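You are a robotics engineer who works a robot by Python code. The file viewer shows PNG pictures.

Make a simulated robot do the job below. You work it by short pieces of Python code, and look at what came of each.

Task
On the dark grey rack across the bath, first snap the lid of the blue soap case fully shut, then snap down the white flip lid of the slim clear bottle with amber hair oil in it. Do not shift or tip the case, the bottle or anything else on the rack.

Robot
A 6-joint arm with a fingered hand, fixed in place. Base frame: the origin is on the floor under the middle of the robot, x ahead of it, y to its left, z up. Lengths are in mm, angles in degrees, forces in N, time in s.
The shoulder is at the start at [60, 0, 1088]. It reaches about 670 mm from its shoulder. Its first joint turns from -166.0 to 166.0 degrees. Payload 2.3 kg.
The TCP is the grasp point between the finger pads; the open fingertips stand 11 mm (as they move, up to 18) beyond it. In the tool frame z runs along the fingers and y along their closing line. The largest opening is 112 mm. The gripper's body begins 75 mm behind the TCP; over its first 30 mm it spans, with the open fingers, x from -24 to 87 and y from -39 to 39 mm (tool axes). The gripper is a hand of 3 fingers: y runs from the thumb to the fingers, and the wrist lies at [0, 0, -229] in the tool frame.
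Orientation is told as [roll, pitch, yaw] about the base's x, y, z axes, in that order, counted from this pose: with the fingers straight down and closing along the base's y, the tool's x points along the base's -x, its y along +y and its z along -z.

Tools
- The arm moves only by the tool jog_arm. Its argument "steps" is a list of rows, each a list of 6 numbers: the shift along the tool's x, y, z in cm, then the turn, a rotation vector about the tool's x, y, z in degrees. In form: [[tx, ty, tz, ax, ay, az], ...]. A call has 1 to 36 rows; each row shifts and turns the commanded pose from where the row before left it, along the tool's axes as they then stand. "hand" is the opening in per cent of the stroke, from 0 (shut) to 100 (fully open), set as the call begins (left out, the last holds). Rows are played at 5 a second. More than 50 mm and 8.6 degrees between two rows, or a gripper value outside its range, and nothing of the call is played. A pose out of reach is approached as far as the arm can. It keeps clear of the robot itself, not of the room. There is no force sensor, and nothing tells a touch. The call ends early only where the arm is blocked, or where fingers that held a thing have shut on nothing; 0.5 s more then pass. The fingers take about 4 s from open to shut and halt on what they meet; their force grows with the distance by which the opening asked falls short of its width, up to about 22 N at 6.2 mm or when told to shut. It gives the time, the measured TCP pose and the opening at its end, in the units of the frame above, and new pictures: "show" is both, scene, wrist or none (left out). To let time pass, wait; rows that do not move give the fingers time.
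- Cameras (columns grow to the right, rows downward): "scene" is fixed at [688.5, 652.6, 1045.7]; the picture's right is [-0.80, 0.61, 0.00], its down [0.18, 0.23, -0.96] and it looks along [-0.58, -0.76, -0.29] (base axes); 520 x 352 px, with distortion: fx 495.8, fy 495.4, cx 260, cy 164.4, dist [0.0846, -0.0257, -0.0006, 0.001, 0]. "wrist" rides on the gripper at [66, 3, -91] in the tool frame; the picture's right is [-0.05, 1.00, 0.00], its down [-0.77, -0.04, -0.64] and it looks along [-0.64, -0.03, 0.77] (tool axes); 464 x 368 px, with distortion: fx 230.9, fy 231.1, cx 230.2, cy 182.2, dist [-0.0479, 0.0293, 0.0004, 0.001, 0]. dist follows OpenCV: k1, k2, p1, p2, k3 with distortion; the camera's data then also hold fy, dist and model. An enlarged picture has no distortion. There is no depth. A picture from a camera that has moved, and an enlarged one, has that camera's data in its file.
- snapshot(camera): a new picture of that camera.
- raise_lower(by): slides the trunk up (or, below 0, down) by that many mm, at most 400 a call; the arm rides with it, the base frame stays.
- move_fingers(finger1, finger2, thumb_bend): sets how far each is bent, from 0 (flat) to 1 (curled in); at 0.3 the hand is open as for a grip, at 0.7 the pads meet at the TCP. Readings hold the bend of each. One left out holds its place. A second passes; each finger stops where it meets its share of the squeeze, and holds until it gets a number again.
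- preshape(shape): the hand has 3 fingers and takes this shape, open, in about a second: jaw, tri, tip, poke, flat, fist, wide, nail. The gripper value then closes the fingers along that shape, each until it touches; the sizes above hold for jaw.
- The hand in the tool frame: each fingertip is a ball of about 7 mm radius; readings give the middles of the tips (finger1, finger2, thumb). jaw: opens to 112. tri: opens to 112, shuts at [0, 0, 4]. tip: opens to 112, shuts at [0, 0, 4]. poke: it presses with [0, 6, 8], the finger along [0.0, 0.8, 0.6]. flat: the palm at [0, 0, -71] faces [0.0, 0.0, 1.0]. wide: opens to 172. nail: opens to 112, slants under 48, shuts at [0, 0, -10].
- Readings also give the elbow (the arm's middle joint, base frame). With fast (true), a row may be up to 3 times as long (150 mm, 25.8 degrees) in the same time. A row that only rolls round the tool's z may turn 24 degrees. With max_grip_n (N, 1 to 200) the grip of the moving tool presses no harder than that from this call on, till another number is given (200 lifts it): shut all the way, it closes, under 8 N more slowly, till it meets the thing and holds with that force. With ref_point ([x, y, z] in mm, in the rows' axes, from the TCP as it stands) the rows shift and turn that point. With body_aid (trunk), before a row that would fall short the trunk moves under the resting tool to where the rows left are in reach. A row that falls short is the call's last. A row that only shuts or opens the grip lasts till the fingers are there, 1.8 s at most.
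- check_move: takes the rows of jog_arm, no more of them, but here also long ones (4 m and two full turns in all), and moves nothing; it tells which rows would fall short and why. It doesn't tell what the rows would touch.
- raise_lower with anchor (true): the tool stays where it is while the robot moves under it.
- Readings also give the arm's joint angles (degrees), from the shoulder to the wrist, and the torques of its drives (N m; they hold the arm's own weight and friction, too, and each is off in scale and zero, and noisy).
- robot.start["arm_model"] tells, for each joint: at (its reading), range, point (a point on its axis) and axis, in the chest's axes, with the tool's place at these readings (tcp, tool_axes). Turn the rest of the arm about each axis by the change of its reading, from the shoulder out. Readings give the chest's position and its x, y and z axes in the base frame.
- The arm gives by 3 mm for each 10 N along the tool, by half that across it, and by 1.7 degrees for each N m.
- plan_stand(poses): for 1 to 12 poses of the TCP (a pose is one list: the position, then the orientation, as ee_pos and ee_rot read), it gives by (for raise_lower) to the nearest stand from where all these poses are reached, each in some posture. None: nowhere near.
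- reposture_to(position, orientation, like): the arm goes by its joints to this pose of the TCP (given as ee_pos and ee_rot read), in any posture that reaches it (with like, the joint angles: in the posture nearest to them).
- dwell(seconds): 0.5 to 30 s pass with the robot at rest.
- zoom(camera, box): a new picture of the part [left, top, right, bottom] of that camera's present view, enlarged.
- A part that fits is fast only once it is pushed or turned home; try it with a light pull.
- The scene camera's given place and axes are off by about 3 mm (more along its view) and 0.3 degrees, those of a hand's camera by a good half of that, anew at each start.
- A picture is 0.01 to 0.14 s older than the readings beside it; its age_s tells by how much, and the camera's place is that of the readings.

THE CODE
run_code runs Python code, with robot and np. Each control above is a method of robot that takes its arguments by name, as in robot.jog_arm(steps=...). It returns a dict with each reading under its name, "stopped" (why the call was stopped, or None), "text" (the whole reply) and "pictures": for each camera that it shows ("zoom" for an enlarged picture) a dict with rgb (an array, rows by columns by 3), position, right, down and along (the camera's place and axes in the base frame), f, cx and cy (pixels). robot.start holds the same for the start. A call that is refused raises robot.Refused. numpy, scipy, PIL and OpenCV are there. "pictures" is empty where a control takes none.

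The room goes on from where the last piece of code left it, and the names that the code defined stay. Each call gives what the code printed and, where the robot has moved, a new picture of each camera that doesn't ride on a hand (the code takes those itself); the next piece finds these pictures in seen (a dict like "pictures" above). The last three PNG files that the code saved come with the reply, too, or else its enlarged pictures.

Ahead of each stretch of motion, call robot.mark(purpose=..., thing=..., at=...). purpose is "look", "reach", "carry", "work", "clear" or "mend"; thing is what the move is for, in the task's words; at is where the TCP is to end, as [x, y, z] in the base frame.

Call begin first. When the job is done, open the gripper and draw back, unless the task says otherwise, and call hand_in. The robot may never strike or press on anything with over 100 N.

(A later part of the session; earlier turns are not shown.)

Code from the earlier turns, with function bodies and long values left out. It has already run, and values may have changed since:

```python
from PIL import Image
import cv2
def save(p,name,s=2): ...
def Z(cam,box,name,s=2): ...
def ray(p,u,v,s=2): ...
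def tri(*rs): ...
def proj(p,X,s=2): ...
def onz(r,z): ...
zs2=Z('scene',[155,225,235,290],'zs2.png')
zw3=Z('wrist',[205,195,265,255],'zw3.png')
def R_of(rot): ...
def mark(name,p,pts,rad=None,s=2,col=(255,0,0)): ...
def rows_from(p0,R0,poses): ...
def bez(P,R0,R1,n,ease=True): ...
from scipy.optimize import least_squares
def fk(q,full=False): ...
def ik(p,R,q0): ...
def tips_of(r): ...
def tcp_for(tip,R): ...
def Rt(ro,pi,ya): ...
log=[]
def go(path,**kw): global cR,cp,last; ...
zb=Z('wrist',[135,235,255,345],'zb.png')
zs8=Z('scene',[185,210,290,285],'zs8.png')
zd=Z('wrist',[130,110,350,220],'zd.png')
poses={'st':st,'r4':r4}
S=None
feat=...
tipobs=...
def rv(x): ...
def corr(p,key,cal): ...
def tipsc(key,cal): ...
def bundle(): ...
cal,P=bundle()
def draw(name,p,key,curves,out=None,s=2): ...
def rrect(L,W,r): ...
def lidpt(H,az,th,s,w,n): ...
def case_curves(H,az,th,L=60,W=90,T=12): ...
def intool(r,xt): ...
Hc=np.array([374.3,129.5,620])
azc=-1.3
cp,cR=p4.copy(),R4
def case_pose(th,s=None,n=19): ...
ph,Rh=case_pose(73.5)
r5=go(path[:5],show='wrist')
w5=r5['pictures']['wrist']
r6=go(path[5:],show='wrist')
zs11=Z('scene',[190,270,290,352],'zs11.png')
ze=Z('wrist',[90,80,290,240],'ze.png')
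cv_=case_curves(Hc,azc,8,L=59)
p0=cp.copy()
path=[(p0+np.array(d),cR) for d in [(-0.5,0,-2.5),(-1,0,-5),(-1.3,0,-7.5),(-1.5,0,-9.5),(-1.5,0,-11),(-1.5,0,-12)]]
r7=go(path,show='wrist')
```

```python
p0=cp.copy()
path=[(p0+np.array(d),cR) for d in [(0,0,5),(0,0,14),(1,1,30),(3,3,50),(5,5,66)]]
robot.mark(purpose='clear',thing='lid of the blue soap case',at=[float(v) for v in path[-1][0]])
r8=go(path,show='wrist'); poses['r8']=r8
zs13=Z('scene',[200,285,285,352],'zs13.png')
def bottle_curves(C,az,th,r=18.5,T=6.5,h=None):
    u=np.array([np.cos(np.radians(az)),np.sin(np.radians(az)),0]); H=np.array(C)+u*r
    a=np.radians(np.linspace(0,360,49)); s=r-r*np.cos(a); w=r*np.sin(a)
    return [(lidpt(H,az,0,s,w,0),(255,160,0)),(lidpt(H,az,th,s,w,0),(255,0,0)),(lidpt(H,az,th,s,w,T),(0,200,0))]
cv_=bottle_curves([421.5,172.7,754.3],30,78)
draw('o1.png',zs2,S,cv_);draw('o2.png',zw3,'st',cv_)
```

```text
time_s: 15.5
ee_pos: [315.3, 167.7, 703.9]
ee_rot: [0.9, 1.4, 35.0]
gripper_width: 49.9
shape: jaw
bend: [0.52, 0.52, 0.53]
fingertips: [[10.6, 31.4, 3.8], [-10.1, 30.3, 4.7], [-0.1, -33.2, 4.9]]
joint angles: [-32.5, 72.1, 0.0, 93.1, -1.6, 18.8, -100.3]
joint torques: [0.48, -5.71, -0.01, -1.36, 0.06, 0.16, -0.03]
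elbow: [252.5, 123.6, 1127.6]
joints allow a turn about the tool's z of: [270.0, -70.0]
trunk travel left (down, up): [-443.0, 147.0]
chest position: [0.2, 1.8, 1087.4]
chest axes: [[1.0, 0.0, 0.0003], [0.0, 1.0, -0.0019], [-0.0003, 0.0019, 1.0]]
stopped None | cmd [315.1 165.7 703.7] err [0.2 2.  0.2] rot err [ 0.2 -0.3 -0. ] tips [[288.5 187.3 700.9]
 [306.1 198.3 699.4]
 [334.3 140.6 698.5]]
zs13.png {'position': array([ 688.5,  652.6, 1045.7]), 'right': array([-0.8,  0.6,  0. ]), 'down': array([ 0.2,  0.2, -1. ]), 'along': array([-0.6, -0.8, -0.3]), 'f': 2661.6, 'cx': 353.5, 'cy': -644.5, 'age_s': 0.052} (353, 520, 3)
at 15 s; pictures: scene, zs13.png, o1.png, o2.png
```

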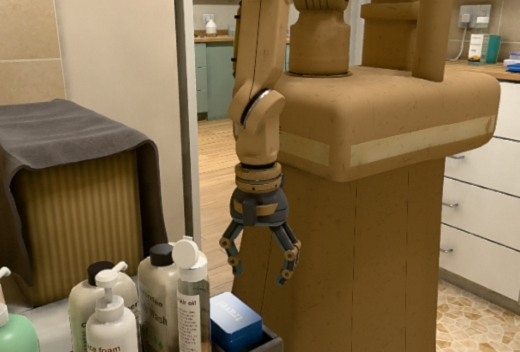

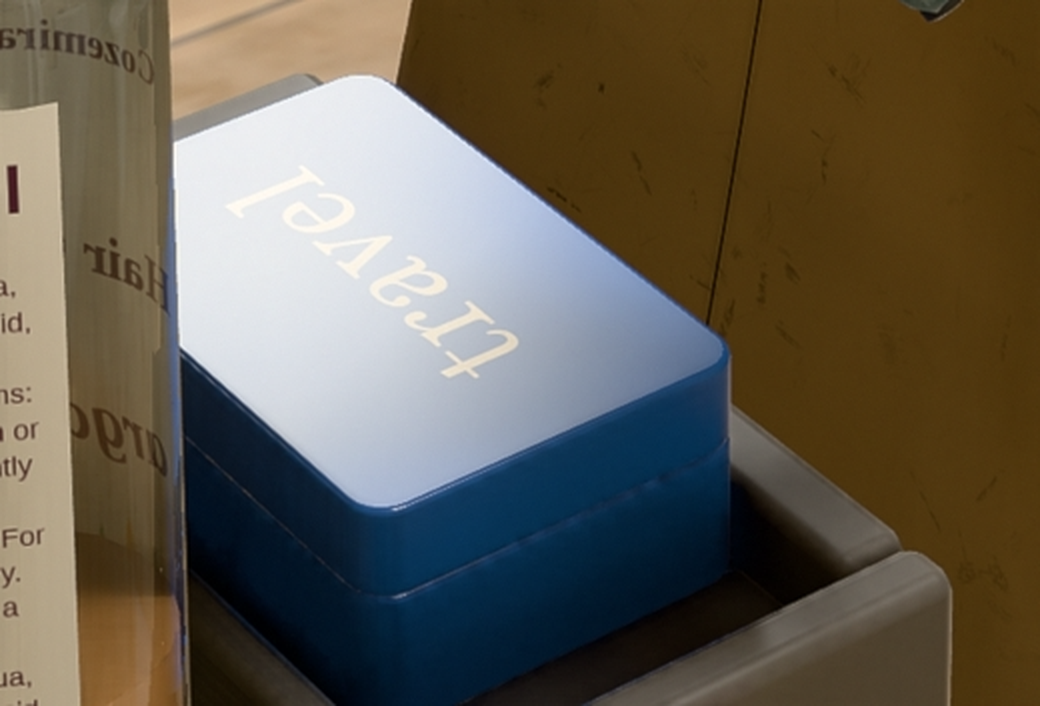

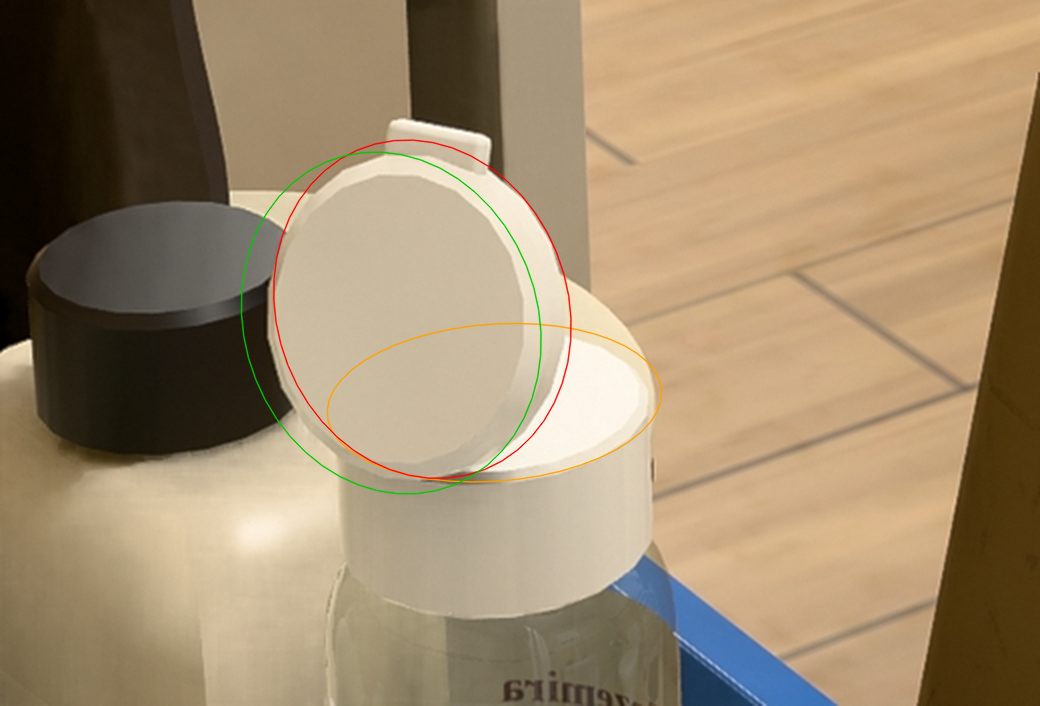

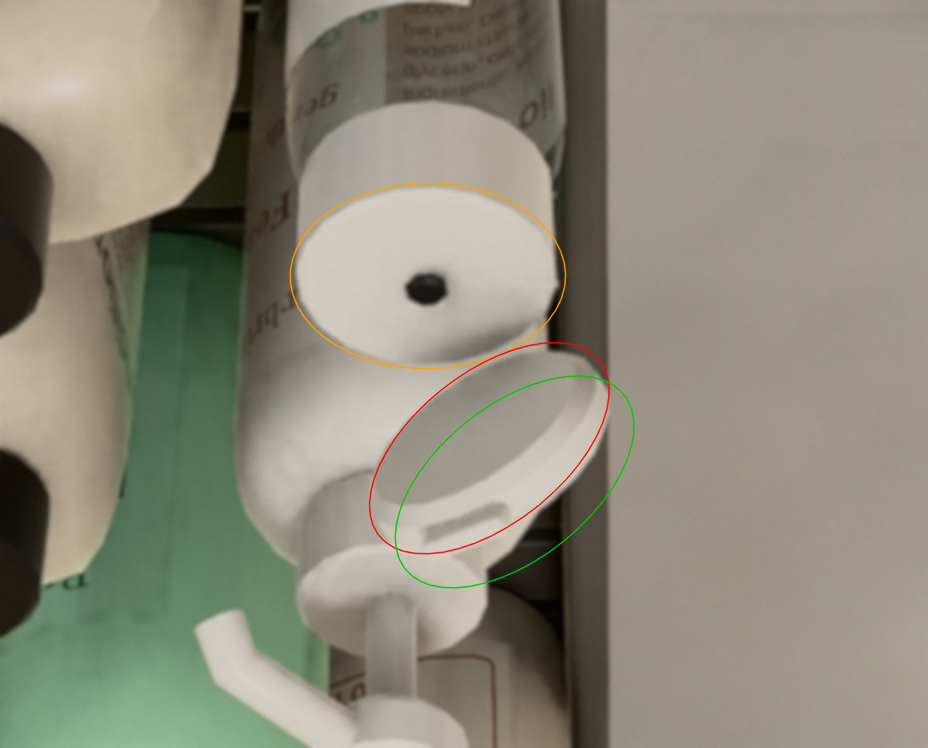

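```python
from scipy.spatial import ConvexHull
aa=np.radians(np.linspace(0,360,97))
def rings(x):
    cx,cy,cz,az,th,r,T,g,c=x
    u=np.array([np.cos(np.radians(az)),np.sin(np.radians(az)),0]); H=np.array([cx,cy,cz])+u*r
    def ring(t,rr,n): return lidpt(H,az,t,r-rr*np.cos(aa),rr*np.sin(aa),n)
    return dict(inner=ring(th,r-c,g),i2=ring(th,r,g+c),o2=ring(th,r,T-c),outer=ring(th,r-c,T),top=ring(0,r-1,0),top2=ring(0,r,-1)),H
def sd(uv,pts):
    h=ConvexHull(uv); return (np.array(pts)@h.equations[:,:2].T+h.equations[:,2]).max(1)
obs=[(zs2,S,['outer'],[(400,174),(450,182),(488,212),(514,258),(524,315),(518,370),(496,418),(460,452),(415,465),(370,456),(300,385),(275,310),(287,250),(320,200),(360,177)]),
(zs2,S,['inner','i2','o2','outer'],[(268,305),(282,240),(315,193),(345,168),(380,156),(525,200),(555,255),(566,315),(555,385),(525,435),(485,462),(400,479),(340,458),(295,408)]),
(zs2,S,['top','top2'],[(652,405),(630,365),(580,340),(600,460),(540,479),(480,483),(338,415)]),
(zw3,'st',['inner','i2','o2','outer'],[(372,490),(385,445),(420,405),(470,368),(545,350),(590,362),(609,400),(597,445),(560,490),(385,535)]),
(zw3,'st',['inner'],[(574,380),(555,420),(510,463),(460,494),(410,506),(380,490),(470,368),(420,405)]),
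(zw3,'st',['top','top2'],[(296,272),(558,283),(425,187),(430,362),(335,213),(520,216),(335,335)]),
(zb,'r4',['inner','i2','o2','outer'],[(460,457),(400,463),(340,487),(285,530),(245,580),(530,475),(580,510),(618,565),(633,640)]),
(zb,'r4',['inner'],[(611,620),(600,675)]),
(zb,'r4',['top','top2'],[(252,335),(647,365),(440,262),(470,437),(330,272),(560,287),(330,412),(590,420)])]
def f(x):
    Rg,H=rings(x); res=[]
    for p,k,names,pts in obs:
        pc=corr(p,k,cal); uv=proj(pc,np.vstack([Rg[n] for n in names])); sc=((H-pc['position'])@pc['along'])/(2*p['f'])
        res.append(sd(uv,pts)*sc)
    return np.concatenate(res)
s=least_squares(f,[421.5,172.7,754.3,30,74,17.3,6,0.5,1.5],loss='soft_l1',f_scale=0.3); xb=s.x; print(np.round(xb,2).tolist(),s.fun.std())
Rg,Hb=rings(xb); print(Hb)
cv_=[(Rg['inner'],(255,0,0)),(Rg['outer'],(0,200,0)),(Rg['top2'],(255,160,0)),(Rg['o2'],(0,0,255))]
draw('o1.png',zs2,S,cv_);draw('o2.png',zw3,'st',cv_);draw('o3.png',zb,'r4',cv_)
```

```text
[421.87, 172.92, 754.63, 29.9, 70.57, 17.46, 7.04, -0.23, 2.04] 0.2693371537284193
[437.  181.6 754.6]
at 15 s; pictures: o1.png, o2.png, o3.png
```

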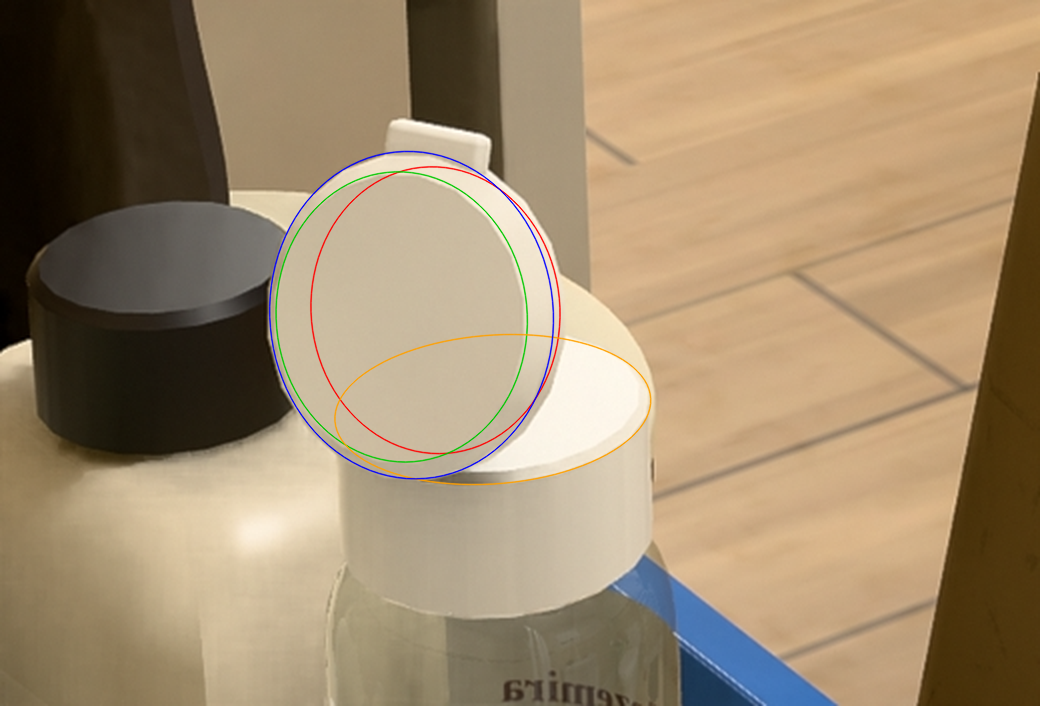

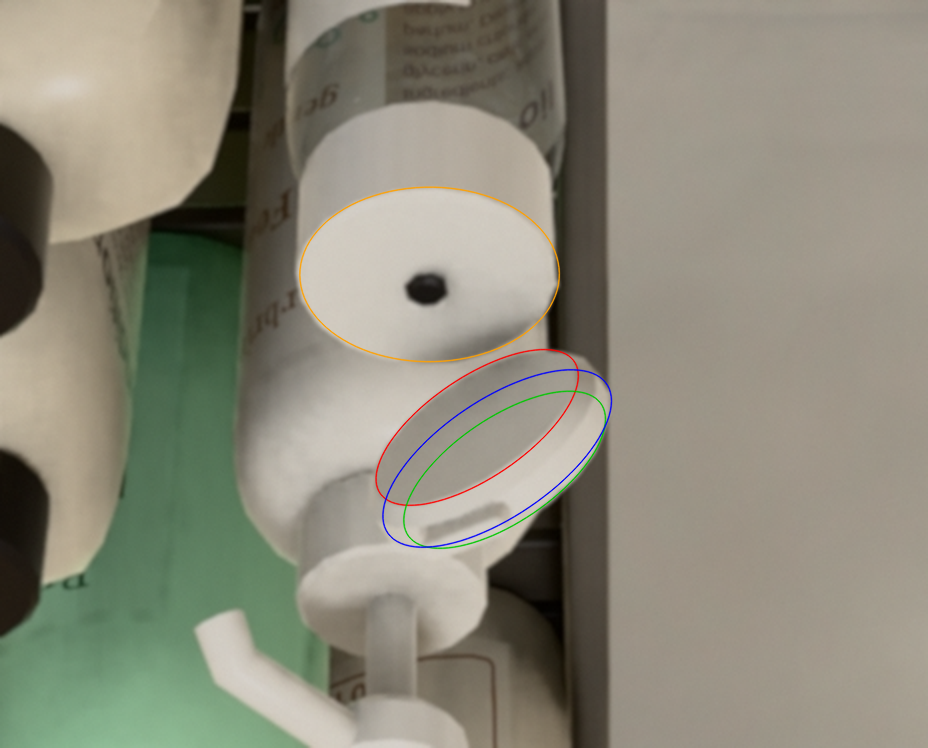

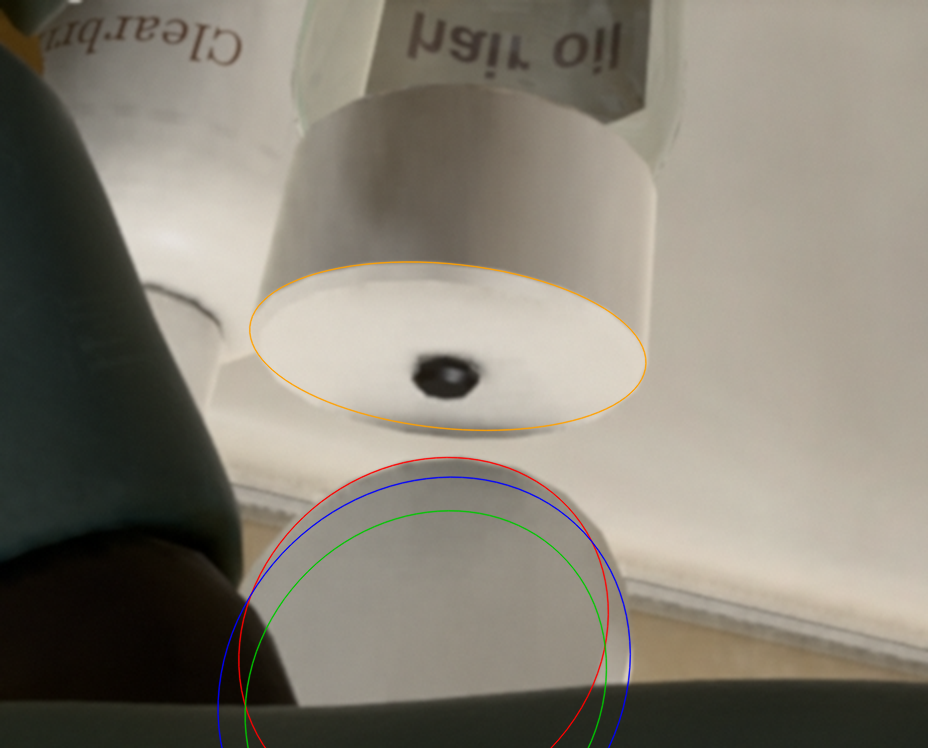

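```python
azb=30.0; ub=np.array([np.cos(np.radians(azb)),np.sin(np.radians(azb)),0]); vb=np.array([-ub[1],ub[0],0])
Cb=np.array([421.8,172.8,754.6]); Hb=Cb+ub*17.5
def ball(th):
    if th>=55: return lidpt(Hb,azb,th,34.3,0,6.7)+7*(ub*np.sin(np.radians(38))+np.array([0,0,np.cos(np.radians(38))]))
    return lidpt(Hb,azb,th,np.interp(th,[0,28,35,45,55],[24.6,28,29.7,33.2,36.35]),0,np.interp(th,[45,55],[14,13.4]))
for t in (82,76,70.6,65,60,55,50,45,40,35,28,20,10,0): b=ball(t); print(t,b,'u %.1f'%((b-Cb)@ub))
TH=np.array([0.1,-33.1,4.0])
Rb=Rt(4,-5,32)
cp,cR=np.array(r8['ee_pos']),R_of(r8['ee_rot'])
hover=ball(81)+[-2,-1,14]
pathb=bez([cp,cp+[10,8,95],tcp_for([400,168,838],Rb),tcp_for(hover,Rb)],cR,Rb,10)
q=np.array(r8['joint angles'])
tab=np.array([429,177,791.])
for p,R in pathb+[(tcp_for(ball(t),Rb),Rb) for t in (81,55,28,0)]:
    q,e,sv=ik(p,R,q); print(p+R@TH,q,round(e,2),round(sv,2),'d tab %.1f'%np.linalg.norm(p+R@TH-tab),'f2',p+R@[-10,31,4])
print(robot.check_move(steps=rows_from(cp,cR,pathb+[(tcp_for(ball(t),Rb),Rb) for t in (81,55,28,0)]))['text'])
```

```text
82 [442.3 184.6 795. ] u 23.7
76 [439.1 182.8 795. ] u 20.0
70.6 [436.3 181.2 794.7] u 16.7
65 [433.4 179.5 794. ] u 13.4
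60 [430.9 178.  793.2] u 10.5
55 [428.4 176.6 792.1] u 7.6
50 [426.7 175.6 790. ] u 5.6
45 [425.2 174.8 788. ] u 3.9
40 [423.9 174.  785.5] u 2.4
35 [422.8 173.4 783.1] u 1.2
28 [421.2 172.5 780.1] u -0.6
20 [419.1 171.2 777. ] u -3.1
10 [417.  170.1 772.9] u -5.5
0 [415.7 169.2 768.6] u -7.1
[336.5 142.2 717. ] [ -32.6   68.6    0.    94.9   -2.3   20.2 -100. ] 0.0 0.67 d tab 123.5 f2 [308.2 200.6 717.8]
[341.5 144.9 739.1] [ -32.5   63.9    0.    97.1   -3.1   22.3 -100.1] 0.0 0.72 d tab 106.7 f2 [313.5 203.4 740. ]
[349.8 148.7 762.3] [ -32.3   59.6    0.    97.7   -4.3   25.6 -100.5] 0.0 0.81 d tab 88.8 f2 [322.1 207.3 763.3]
[361.5 153.5 783.6] [ -31.9   56.3    0.    96.4   -5.7   29.9 -101.3] 0.0 0.91 d tab 71.8 f2 [334.1 212.4 784.8]
[375.8 159.2 800.7] [ -31.5   54.7    0.    93.1   -7.1   34.5 -102.4] 0.0 0.99 d tab 57.0 f2 [348.7 218.1 802. ]
[391.4 165.1 812.1] [ -31.    54.8    0.    88.5   -8.4   38.7 -103.5] 0.0 0.95 d tab 44.7 f2 [364.7 224.3 813.5]
[406.9 171.  817.3] [ -30.5   56.3    0.    83.    -9.4   42.2 -104.5] 0.0 0.9 d tab 34.9 f2 [380.5 230.2 818.9]
[420.8 176.2 817.3] [ -30.1   58.8    0.    77.5  -10.1   44.8 -105.3] 0.0 0.85 d tab 27.5 f2 [394.7 235.5 819. ]
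[432.  180.4 813.7] [ -29.8   61.6    0.    72.5  -10.6   46.6 -105.8] 0.0 0.8 d tab 23.2 f2 [406.2 239.9 815.6]
[439.8 183.3 809. ] [ -29.7   64.     0.    68.7  -10.9   47.7 -106.1] 0.0 0.76 d tab 21.9 f2 [414.1 242.9 811. ]
[441.8 184.3 795. ] [ -29.6   67.1    0.    66.3  -10.7   46.9 -105.9] 0.0 0.74 d tab 15.3 f2 [416.1 243.9 797. ]
[428.4 176.6 792.1] [ -29.6   64.     0.    74.6   -8.8   40.8 -104.5] 0.0 0.83 d tab 1.3 f2 [402.7 236.2 794. ]
[421.2 172.5 780.1] [ -29.6   64.5    0.    77.6   -7.5   36.6 -103.6] 0.0 0.86 d tab 14.1 f2 [395.6 232.  782. ]
[415.7 169.2 768.6] [ -29.6   65.5    0.    79.5   -6.4   33.3 -102.9] 0.0 0.88 d tab 27.2 f2 [390.  228.8 770.5]
every row is in reach
fingertips at the last pose, as now bent (base frame): [[372.0, 218.0, 770.0], [388.0, 228.0, 772.0], [414.0, 169.0, 770.0]]
at 15 s; pictures: scene
```

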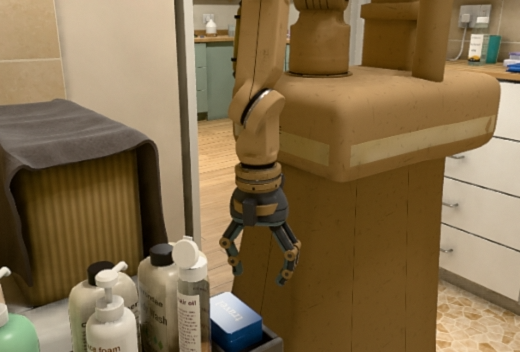

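```python
robot.mark(purpose='reach',thing='white flip lid of the hair oil bottle',at=[float(v) for v in tcp_for(ball(76),Rb)])
r9=go(pathb,show='wrist'); poses['r9']=r9
BOX=[150,205,240,290]
zs14=Z('scene',BOX,'zs14.png'); mark('zs14.png',corr(zs14,S,cal),tips_of(r9),7)
zg=Z('wrist',[110,80,250,200],'zg.png')
draw('zg.png',zg,'r9',cv_); mark('zg.png',corr(zg,'r9',cal),tips_of(r9),7)
zh=Z('wrist',[90,0,290,160],'zh.png')
```

```text
time_s: 17.8
ee_pos: [420.7, 211.8, 817.4]
ee_rot: [0.7, -5.8, 32.1]
gripper_width: 49.9
shape: jaw
bend: [0.52, 0.52, 0.53]
fingertips: [[10.6, 31.4, 3.8], [-10.1, 30.3, 4.7], [-0.1, -33.2, 4.9]]
joint angles: [-29.5, 63.1, 0.0, 69.4, -11.1, 48.5, -106.5]
joint torques: [0.37, -6.91, 0.1, -2.42, 0.06, 0.03, 0.05]
elbow: [249.0, 108.0, 1166.6]
joints allow a turn about the tool's z of: [280.0, -60.0]
trunk travel left (down, up): [-443.0, 147.0]
chest position: [0.6, 2.0, 1087.4]
chest axes: [[1.0, 0.0, 0.0], [0.0, 1.0, -0.002], [0.0, 0.002, 1.0]]
stopped None | cmd [421.9 211.1 813.4] err [-1.2  0.7  4. ] rot err [-0.3  0.5 -0. ] tips [[395.3 233.  812.9]
 [413.5 243.1 814.1]
 [438.8 184.1 812.1]]
zs14.png {'position': array([ 688.5,  652.6, 1045.7]), 'right': array([-0.8,  0.6,  0. ]), 'down': array([ 0.2,  0.2, -1. ]), 'along': array([-0.6, -0.8, -0.3]), 'f': 2070.8, 'cx': 530.5, 'cy': -169.3, 'age_s': 0.026} (353, 520, 3)
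zg.png {'position': array([355. , 171.9, 898.5]), 'right': array([-0.5,  0.9,  0. ]), 'down': array([0.6, 0.3, 0.7]), 'along': array([ 0.6,  0.4, -0.7]), 'f': 707.8, 'cx': 389.1, 'cy': 318.7, 'age_s': 0.042} (374, 464, 3)
zh.png {'position': array([355. , 171.9, 898.5]), 'right': array([-0.5,  0.9,  0. ]), 'down': array([0.6, 0.3, 0.7]), 'along': array([ 0.6,  0.4, -0.7]), 'f': 524.8, 'cx': 325.6, 'cy': 423.3, 'age_s': 0.042} (374, 464, 3)
at 18 s; pictures: scene, zs14.png, zg.png, zh.png
```

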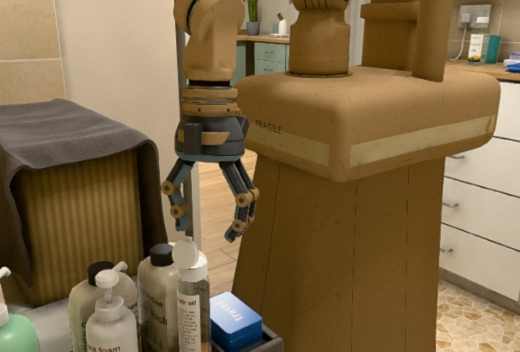

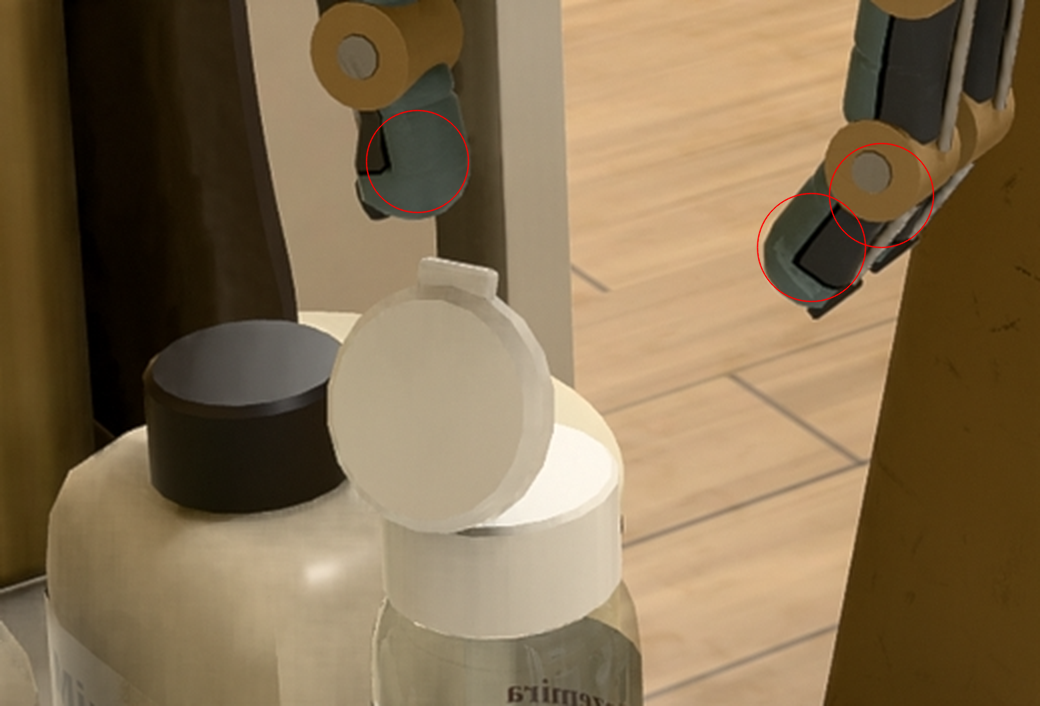

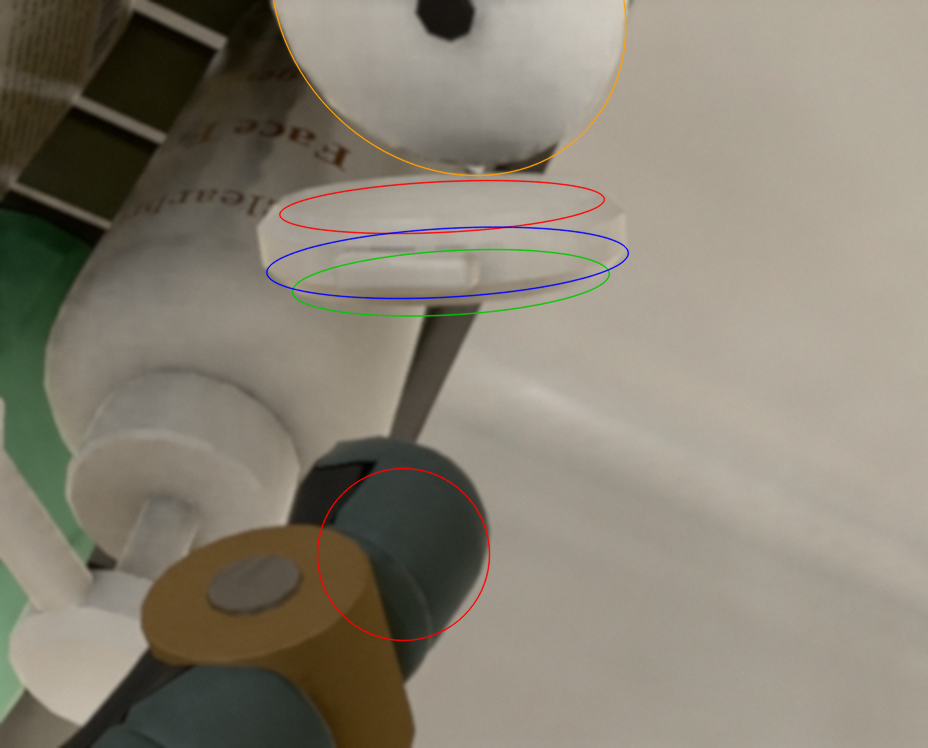

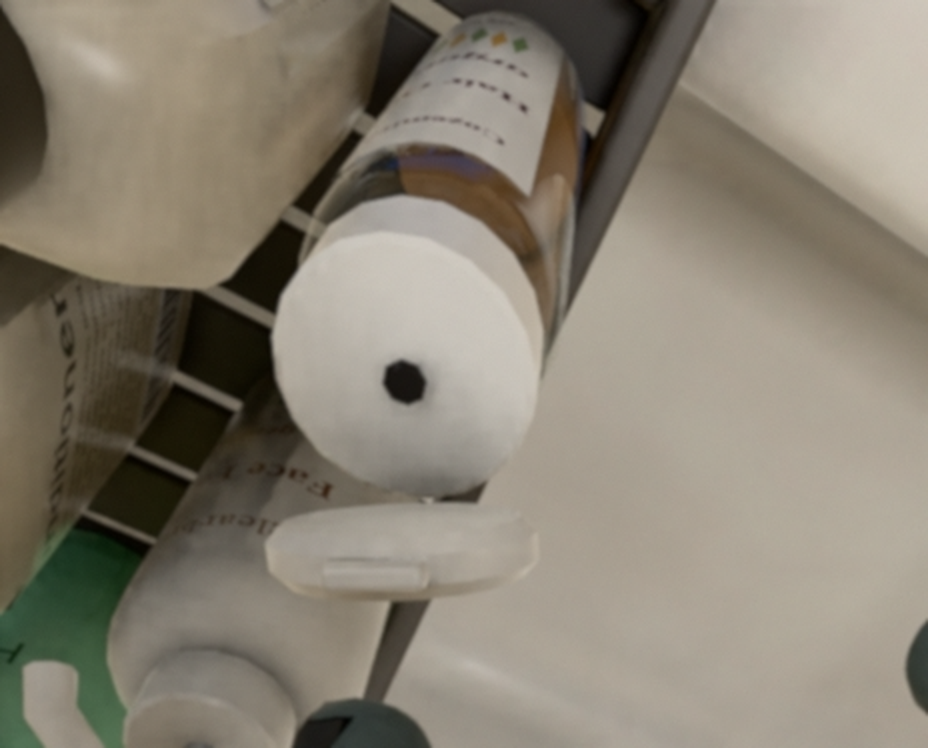

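```python
feat['orifice'].append((zh,'r9',404,382)); feat['tab+'].append((zh,'r9',427,575)); feat['tab-'].append((zh,'r9',324,574))
feat['thumb9']=[(zs14,S,413,164),(zg,'r9',393,534)]
feat['thumb4']=[(zs8,S,265,477),(zd,'r4',164,375)]
tipobs+= [(zs14,S,'r9',1,812,252)]
cal,P=bundle()
obs.append((zh,'r9',['inner','i2','o2','outer'],[(265,545),(280,522),(340,507),(430,502),(500,505),(538,540),(533,568),(490,592),(420,602),(330,600),(290,588),(270,570)]))
obs.append((zh,'r9',['top','top2'],[(273,335),(290,275),(335,240),(390,232),(460,255),(520,325),(541,390),(520,455),(440,497),(340,470),(290,405)]))
s=least_squares(f,xb,loss='soft_l1',f_scale=0.3); xb=s.x; print(np.round(xb,2).tolist(),s.fun.std())
Rg,Hf=rings(xb); print(Hf)
for k in('4','9'):
    r=poses['r'+k]; print(R_of(r['ee_rot']).T@(P['thumb'+k]-r['ee_pos']))
print('thumb radius',56*((P['thumb9']-zs14['position'])@zs14['along'])/(2*zs14['f']),96*((P['thumb9']-zg['position'])@zg['along'])/(2*zg['f']))
print('tab in lid frame',[( (P[t]-Hf)@ub,(P[t]-Hf)@vb,(P[t]-Hf)[2]) for t in('tab+','tab-')])
```

```text
scene [-2.38, 0.8, -2.34, 0.15, 0.16, -0.05]
wrist [-1.28, -1.38, 0.13, 0.09, -0.14, 0.06]
st [0.1, -0.09, 0.01, -0.01, -0.0, 0.07]
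r4 [-0.36, -0.16, -0.03, 0.04, -0.04, -0.13]
r5 [0.0, -0.0, -0.0, -0.0, -0.0, -0.0]
r6 [0.0, -0.0, -0.0, -0.0, -0.0, 0.0]
r7 [0.0, 0.0, 0.0, 0.0, -0.0, -0.0]
r8 [-0.0, 0.0, -0.0, 0.0, 0.0, 0.0]
r9 [0.38, 0.2, 0.15, -0.01, -0.01, 0.01]
orifice [421.4 172.5 755.8] [0.2, 0.3, 0.1]
collar [421.1 172.5 754.3] [0.2, 0.2, 0.2]
lid_in+ [355.8 172.8 675. ] [0.5, 0.2, 0.5]
lid_out+ [366.8 172.4 679.1] [0.4, 0.1, 0.4]
base_near+ [316.7 172.7 620. ] [0.6, 0.1, 0.5]
base_far+ [372.5 173.2 620.3] [0.2, 0.1, 0.2]
lid_in- [355.2  86.5 674. ] [0.0, 0.0]
lid_out- [364.1  87.9 682.7] [0.0, 0.0]
base_far- [368.9  87.  625.7] [0.3, 0.3]
rail [302.5 193.9 609.8] [0.6, 0.3, 0.5]
cap2 [504.7  91.6 740.2] [0.3, 0.3, 0.2]
cap1 [426.8 103.  746.1] [0.3, 0.3]
tab+ [425.5 182.  791. ] [0.2, 0.4, 0.3]
tab- [431.3 171.7 791. ] [0.2, 0.2, 0.3]
bw_w [397.4  96.8 698.6] [0.3, 0.3]
bw_y [402.1 106.4 690.9] [0.5, 0.5]
bw_h [399.7  76.9 698.4] [0.8, 0.8]
C [401.2 172.2 706.7] [0.2, 0.2, 0.2]
a [410.9 155.8 705.8] [0.4, 0.4, 0.2]
l [430.3 191.4 714. ] [0.3, 0.3]
h [441.7 170.6 714. ] [0.2, 0.2]
pump [521.7 162.6 767. ] [0.0, 0.0]
thumb9 [438.5 182.9 811.4] [0.0, 0.0]
thumb4 [370.2 129.6 721.5] [0.1, 0.1]
[421.49, 172.69, 754.69, 29.92, 70.69, 17.49, 7.11, -0.33, 2.07] 0.2727674885975379
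[436.6 181.4 754.7]
[  0.8 -33.2   3.1]
[  0.9 -34.    5.6]
thumb radius 7.715884827456904 7.895306572839795
tab in lid frame [(np.float64(-9.353523661133396), np.float64(6.062590193018864), np.float64(36.345612172989036)), (np.float64(-9.521204091888313), np.float64(-5.698096143813001), np.float64(36.28784230033011))]
at 18 s; pictures: none, as the robot has not moved
```

```python
Cb=xb[:3].copy(); Hb=Cb+ub*17.5; RB=7.5
def ball(th):
    if th>=55: return lidpt(Hb,azb,th,34.3,0,6.6)+RB*(ub*np.sin(np.radians(38))+np.array([0,0,np.cos(np.radians(38))]))
    return lidpt(Hb,azb,th,np.interp(th,[0,28,35,45,55],[24.6,28.2,29.9,33.3,36.5]),0,np.interp(th,[45,55],[14.5,13.8]))
off=cp-P['thumb9']
path=[(off+t,cR) for t in (ball(79)+[0,0,12],ball(80)+[0,0,7],ball(79)+[0,0,3],ball(78)+[0,0,1],ball(77))]
robot.mark(purpose='reach',thing='white flip lid of the hair oil bottle',at=[float(v) for v in tcp_for(ball(77),Rb)])
r10=go(path,show='none'); poses['r10']=r10
def look(key,th=None):
    global zs_,zw_
    r=poses[key]; cal[key]=cal['r9']
    zs_=robot.zoom(camera='scene',box=[155,225,235,290])['pictures']['zoom']
    zw_=robot.zoom(camera='wrist',box=[105,85,255,205])['pictures']['zoom']
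    x=xb.copy()
    if th is not None: x[4]=th
    Rg,_=rings(x); c=[(Rg['outer'],(0,200,0)),(Rg['top2'],(255,120,0))]
    draw('a.png',zs_,S,c); draw('b.png',zw_,key,c)
    t=np.array(r['ee_pos'])+R_of(r['ee_rot'])@[0.9,-34,5.6]; print('thumb by reading',t,'planned',cp-off)
    mark('a.png',corr(zs_,S,cal),cp-off,7.8)
look('r10')
```

```text
time_s: 19.2
ee_pos: [422.3, 209.6, 798.6]
ee_rot: [0.7, -6.0, 32.1]
gripper_width: 49.9
shape: jaw
bend: [0.52, 0.52, 0.53]
fingertips: [[10.6, 31.4, 3.8], [-10.1, 30.3, 4.7], [-0.1, -33.2, 4.9]]
joint angles: [-29.3, 66.2, 0.0, 68.0, -10.3, 46.2, -106.1]
joint torques: [0.21, -6.4, 0.03, -2.12, 0.07, -0.06, -0.02]
elbow: [252.0, 106.1, 1153.9]
joints allow a turn about the tool's z of: [270.0, -60.0]
trunk travel left (down, up): [-443.0, 147.0]
chest position: [0.4, 1.9, 1087.4]
chest axes: [[1.0, 0.0, 0.0002], [0.0, 1.0, -0.0019], [-0.0002, 0.0019, 1.0]]
stopped None | cmd [422.9 211.3 797.6] err [-0.6 -1.7  1. ] rot err [-0.2  0.3 -0. ] tips [[397.  230.8 794.1]
 [415.1 240.9 795.3]
 [440.5 181.9 793.3]]
thumb by reading [440.1 180.7 792.5] planned [439.5 183.1 795.5]
at 19 s; pictures: scene, b.png, a.png
```

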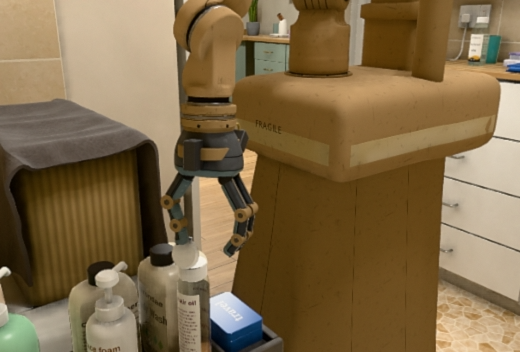

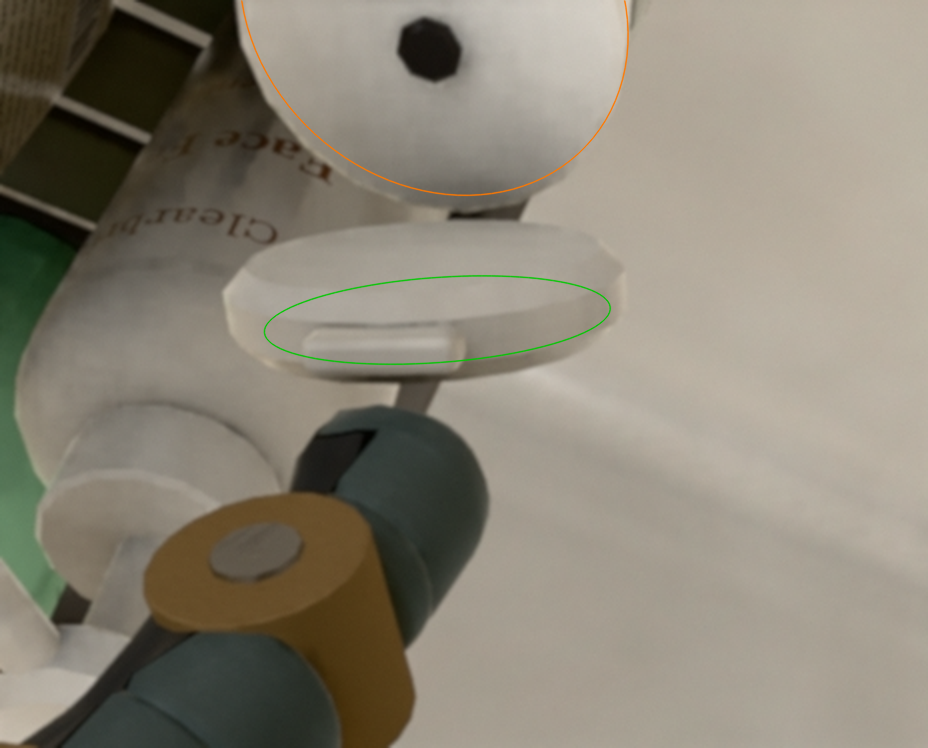

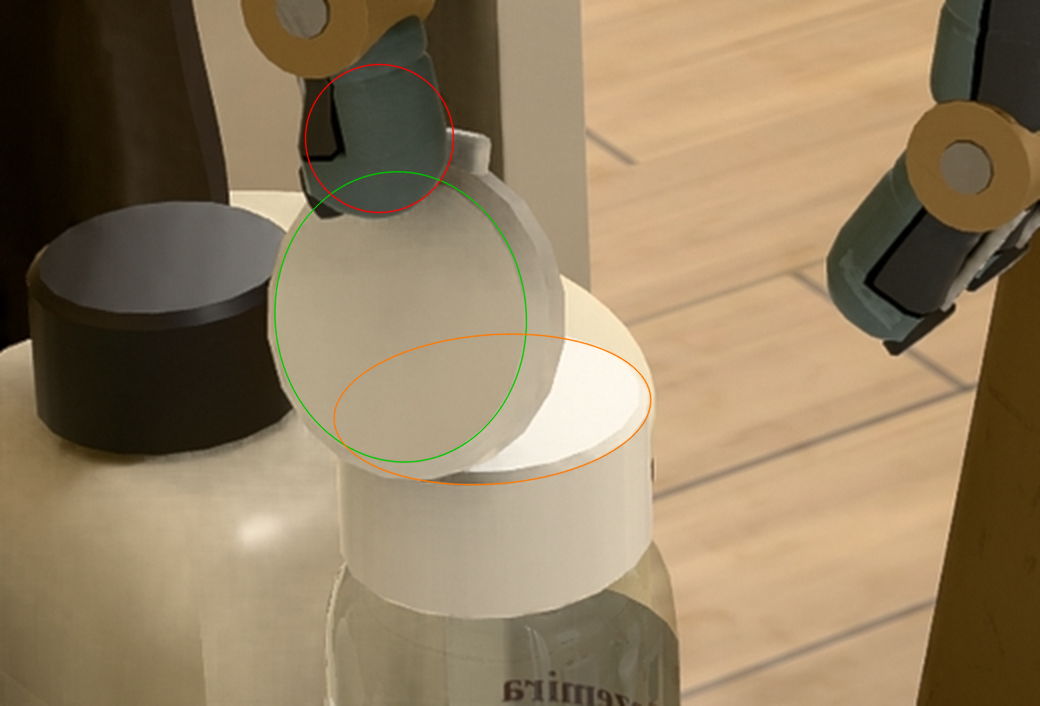

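```python
off=off+np.array([0,0,0.4])+0.4*vb
path=[(off+ball(t),cR) for t in np.linspace(77,50,10)[1:]]
robot.mark(purpose='work',thing='white flip lid of the hair oil bottle',at=[float(v) for v in off+ball(0)])
r11=go(path,show='none'); poses['r11']=r11
look('r11',50)
```

```text
time_s: 21.3
ee_pos: [409.0, 204.2, 793.7]
ee_rot: [0.7, -6.0, 32.1]
gripper_width: 49.9
shape: jaw
bend: [0.52, 0.52, 0.53]
fingertips: [[10.6, 31.4, 3.8], [-10.1, 30.3, 4.7], [-0.1, -33.2, 4.9]]
joint angles: [-29.4, 63.9, 0.0, 75.2, -8.5, 40.5, -104.7]
joint torques: [0.07, -6.19, 0.1, -2.36, 0.0, 0.05, 0.0]
elbow: [250.2, 108.4, 1163.5]
joints allow a turn about the tool's z of: [270.0, -60.0]
trunk travel left (down, up): [-443.0, 147.0]
chest position: [0.4, 1.8, 1087.4]
chest axes: [[1.0, 0.0, 0.0002], [0.0, 1.0, -0.0019], [-0.0002, 0.0019, 1.0]]
stopped None | cmd [409.8 204.2 793. ] err [-0.8 -0.   0.7] rot err [-0.2  0.3 -0. ] tips [[383.7 225.4 789.2]
 [401.8 235.5 790.4]
 [427.2 176.5 788.4]]
thumb by reading [426.8 175.3 787.6] planned [426.6 175.6 790.5]
at 21 s; pictures: scene, b.png, a.png
```

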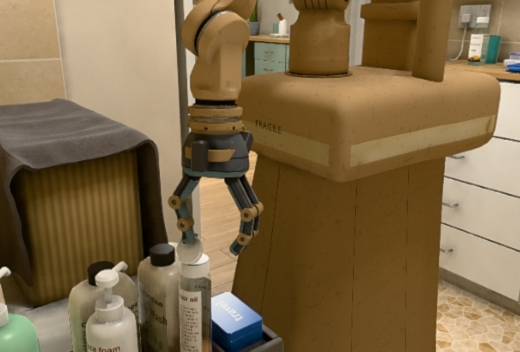

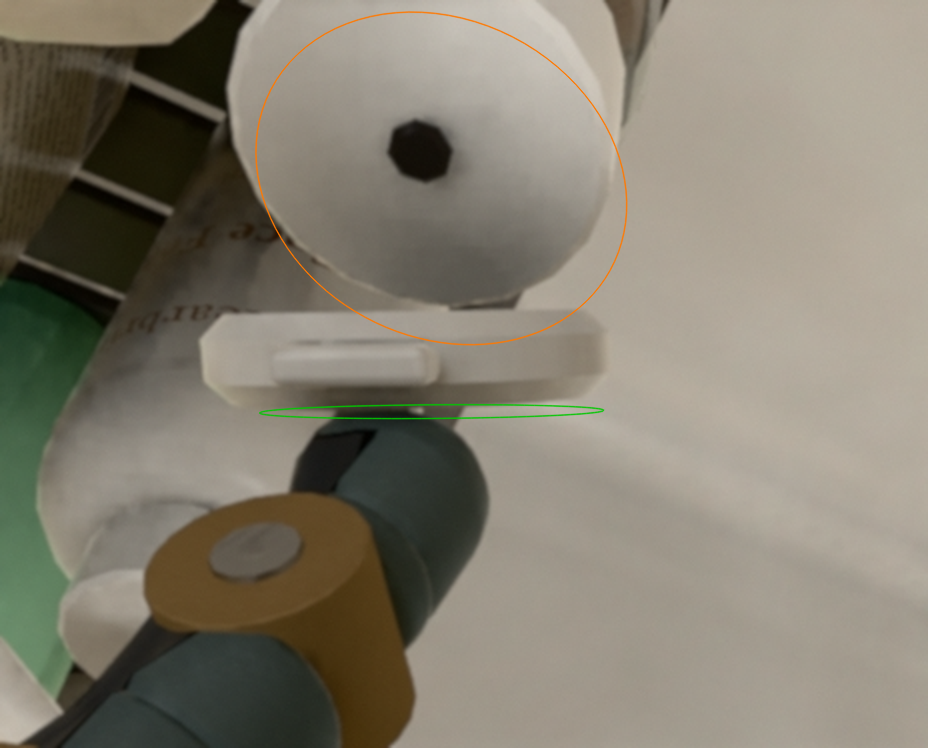

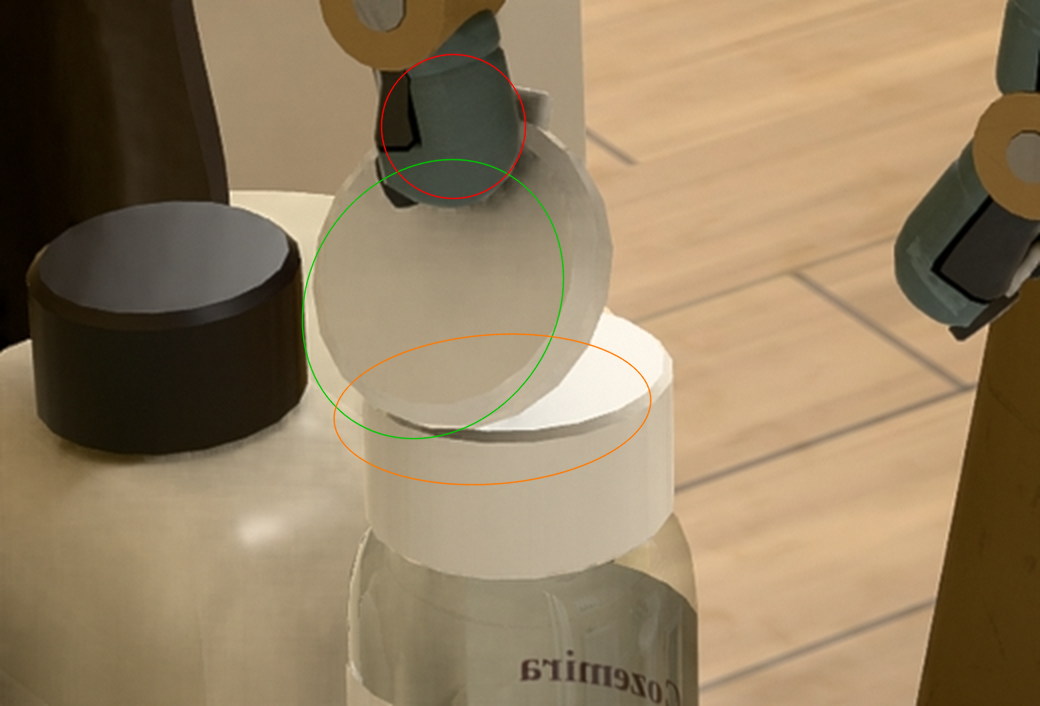

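```python
zs_11,zw_11=zs_,zw_
cam9=corr(zg,'r9',cal); cmd9=[l[0] for l in log if l[2] is r9][0]
def wcam(p,thumb):
    q=dict(p)
    for k in('right','down','along'): q[k]=cam9[k]
    q['position']=cam9['position']+thumb-P['thumb9']; return q
def thumb_est(zs,uv):
    t=P['thumb9']+cp-cmd9; o,d=ray(corr(zs,S,cal),*uv); return o+d*((t-o)@d)
t11=thumb_est(zs_11,(448,134)); print(t11,'u',(t11-Cb)@ub,'v',(t11-Cb)@vb)
LID=['inner','i2','o2','outer'];TOP=['top','top2']
def fitb(ob,th0):
    def g(y):
        x=xb.copy(); x[:5]=y; Rg,H=rings(x); res=[]
        for pc,names,pts in ob:
            uv=proj(pc,np.vstack([Rg[n] for n in names])); sc=((H-pc['position'])@pc['along'])/(2*pc['f']); res.append(sd(uv,pts)*sc)
        return np.concatenate(res)
    s=least_squares(g,[*xb[:4],th0]); y=s.x; print('shift u,v,z',(y[:3]-Cb)@ub,(y[:3]-Cb)@vb,y[2]-Cb[2],'az',y[3],'th',y[4],'rms',s.fun.std()); return y
sc_=corr(zs_11,S,cal); wc_=wcam(zw_11,t11)
y=fitb([(sc_,LID,[(313,280),(322,225),(350,175),(560,143),(597,190),(612,255),(600,320),(560,385),(510,418),(440,431),(375,410),(330,350)]),
(wc_,LID,[(200,340),(204,380),(220,316),(400,310),(580,312),(606,345),(570,399),(245,407),(500,403)])],60)
y2=fitb([(sc_,TOP,[(672,362),(650,333),(610,315),(620,418),(550,438),(480,440),(363,385)]),(wc_,TOP,[(228,95),(245,170),(290,240),(370,290),(450,306),(540,282),(598,220),(612,160),(590,75)])],60)
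H=y[:3]+17.5*ub; d=t11-H; t=np.radians(y[4]); print('ball s,n',-d@ub*np.cos(t)+d[2]*np.sin(t),d@ub*np.sin(t)+d[2]*np.cos(t))
zs15=Z('scene',[120,225,230,352],'zs15.png')
zi=Z('wrist',[90,0,290,160],'zi.png')
```

```text
[427.4 176.  789.9] u 6.772324627161297 v -0.09612382216170029
shift u,v,z -6.513842158040249 -0.6547223709707138 1.391615180208646 az 29.04381934755961 th 57.004722054108704 rms 0.23099218851456765
shift u,v,z -6.49629322038339 -0.828857383308693 1.2375703755992618 az 576.933347816668 th 60.0 rms 0.2931578421297863
ball s,n 30.65472694951599 14.87966958506355
zs15.png {'position': array([ 688.5,  652.6, 1045.7]), 'right': array([-0.8,  0.6,  0. ]), 'down': array([ 0.2,  0.2, -1. ]), 'along': array([-0.6, -0.8, -0.3]), 'f': 1395.1, 'cx': 497.4, 'cy': -169.6, 'age_s': 0.052} (353, 520, 3)
zi.png {'position': array([344.3, 165.2, 877. ]), 'right': array([-0.5,  0.9,  0. ]), 'down': array([0.6, 0.3, 0.7]), 'along': array([ 0.6,  0.4, -0.7]), 'f': 524.8, 'cx': 325.6, 'cy': 423.3, 'age_s': 0.036} (374, 464, 3)
at 21 s; pictures: zs15.png, zi.png
```

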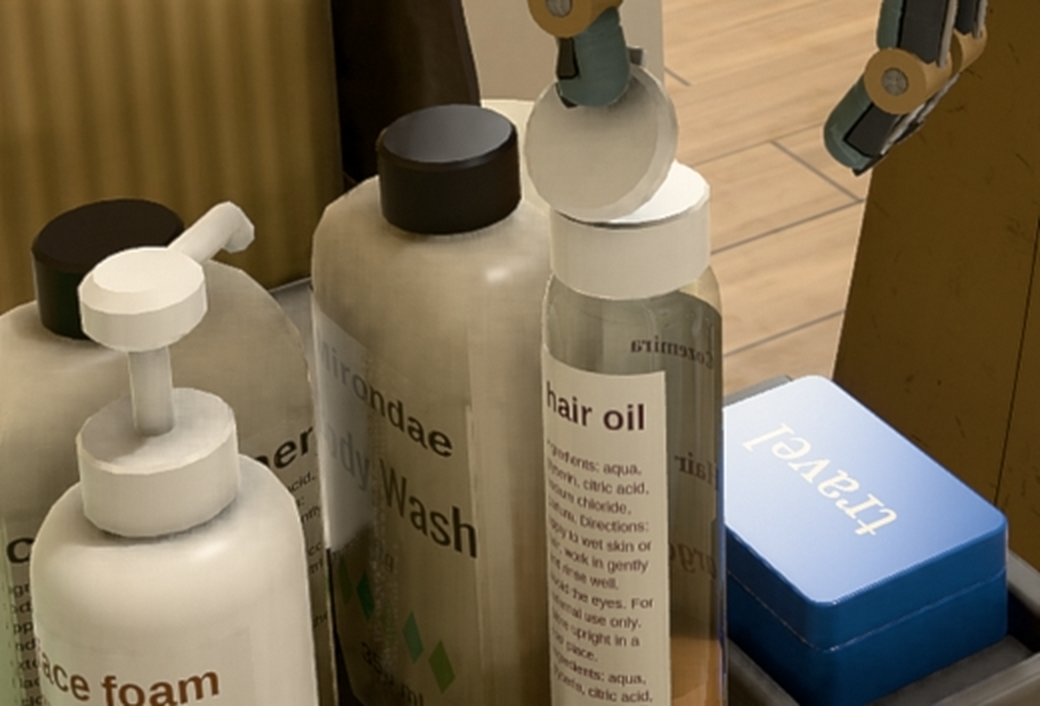

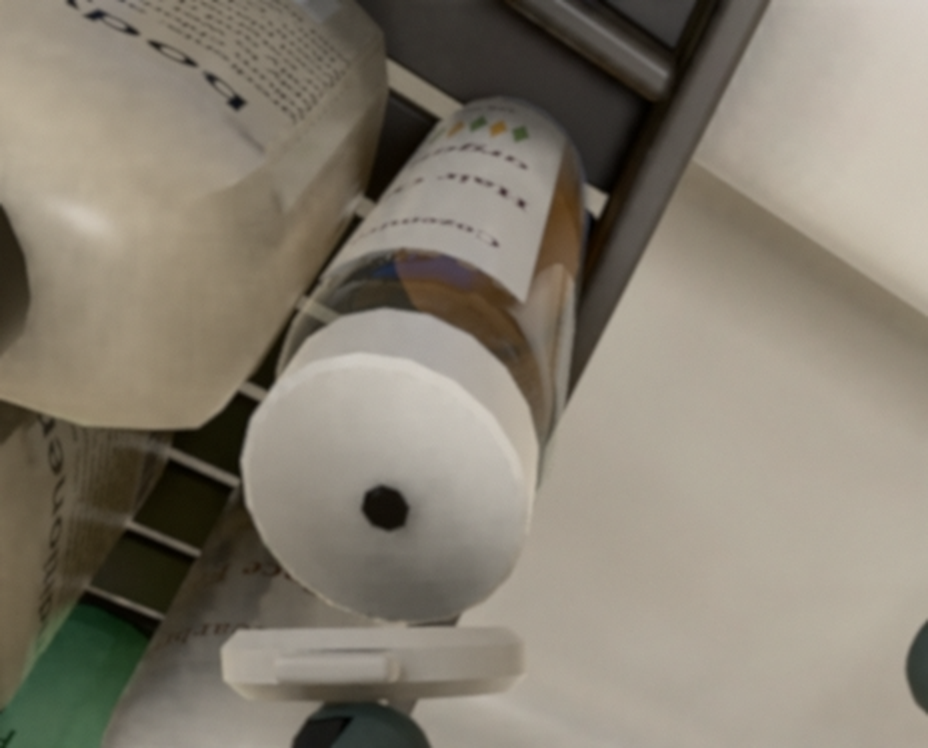

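```python
off=cp-t11
def uz(u,z,v=0): return Cb+u*ub+v*vb+np.array([0,0,z])
path=[(off+uz(*a),cR) for a in [(7.8,35.6),(8.9,36.2),(10,37.1),(10.9,38.2),(11.3,39.5),(11,41),(9.8,42.4),(8.2,43)]]
robot.mark(purpose='mend',thing='white flip lid of the hair oil bottle',at=[float(v) for v in path[-1][0]])
r12=go(path,show='none'); poses['r12']=r12
def look2(th):
    global zs_,zw_
    zs_=robot.zoom(camera='scene',box=[155,225,235,290])['pictures']['zoom']
    zw_=robot.zoom(camera='wrist',box=[105,85,255,205])['pictures']['zoom']
    x=xb.copy(); x[4]=th
    Rg,_=rings(x); c=[(Rg['outer'],(0,200,0)),(Rg['top2'],(255,120,0))]
    for name,pc in(('b.png',wcam(zw_,cp-off)),('a.png',corr(zs_,S,cal))):
        im=np.array(Image.fromarray(pc['rgb']).resize((pc['rgb'].shape[1]*2,pc['rgb'].shape[0]*2),Image.LANCZOS))
        for cc,col in c: cv2.polylines(im,[np.round(proj(pc,cc)*16).astype(np.int32)],False,col,1,cv2.LINE_AA,4)
        Image.fromarray(im).save(name)
    mark('a.png',corr(zs_,S,cal),cp-off,7.8)
look2(59)
```

```text
time_s: 23.2
ee_pos: [410.3, 203.7, 800.5]
ee_rot: [0.7, -6.0, 32.1]
gripper_width: 49.9
shape: jaw
bend: [0.52, 0.52, 0.53]
fingertips: [[10.6, 31.4, 3.8], [-10.1, 30.3, 4.7], [-0.1, -33.2, 4.9]]
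joint angles: [-29.5, 62.7, 0.0, 75.2, -9.0, 41.8, -104.9]
joint torques: [-0.07, -6.49, 0.17, -2.4, -0.01, 0.09, -0.01]
elbow: [249.2, 109.5, 1168.4]
joints allow a turn about the tool's z of: [270.0, -60.0]
trunk travel left (down, up): [-443.0, 147.0]
chest position: [0.3, 1.8, 1087.4]
chest axes: [[1.0, 0.0, 0.0002], [0.0, 1.0, -0.0018], [-0.0002, 0.0018, 1.0]]
stopped None | cmd [410.9 205.  800.8] err [-0.6 -1.3 -0.3] rot err [-0.2  0.3 -0. ] tips [[385.  224.9 796. ]
 [403.1 235.  797.2]
 [428.5 176.  795.2]]
at 23 s; pictures: scene, b.png, a.png
```

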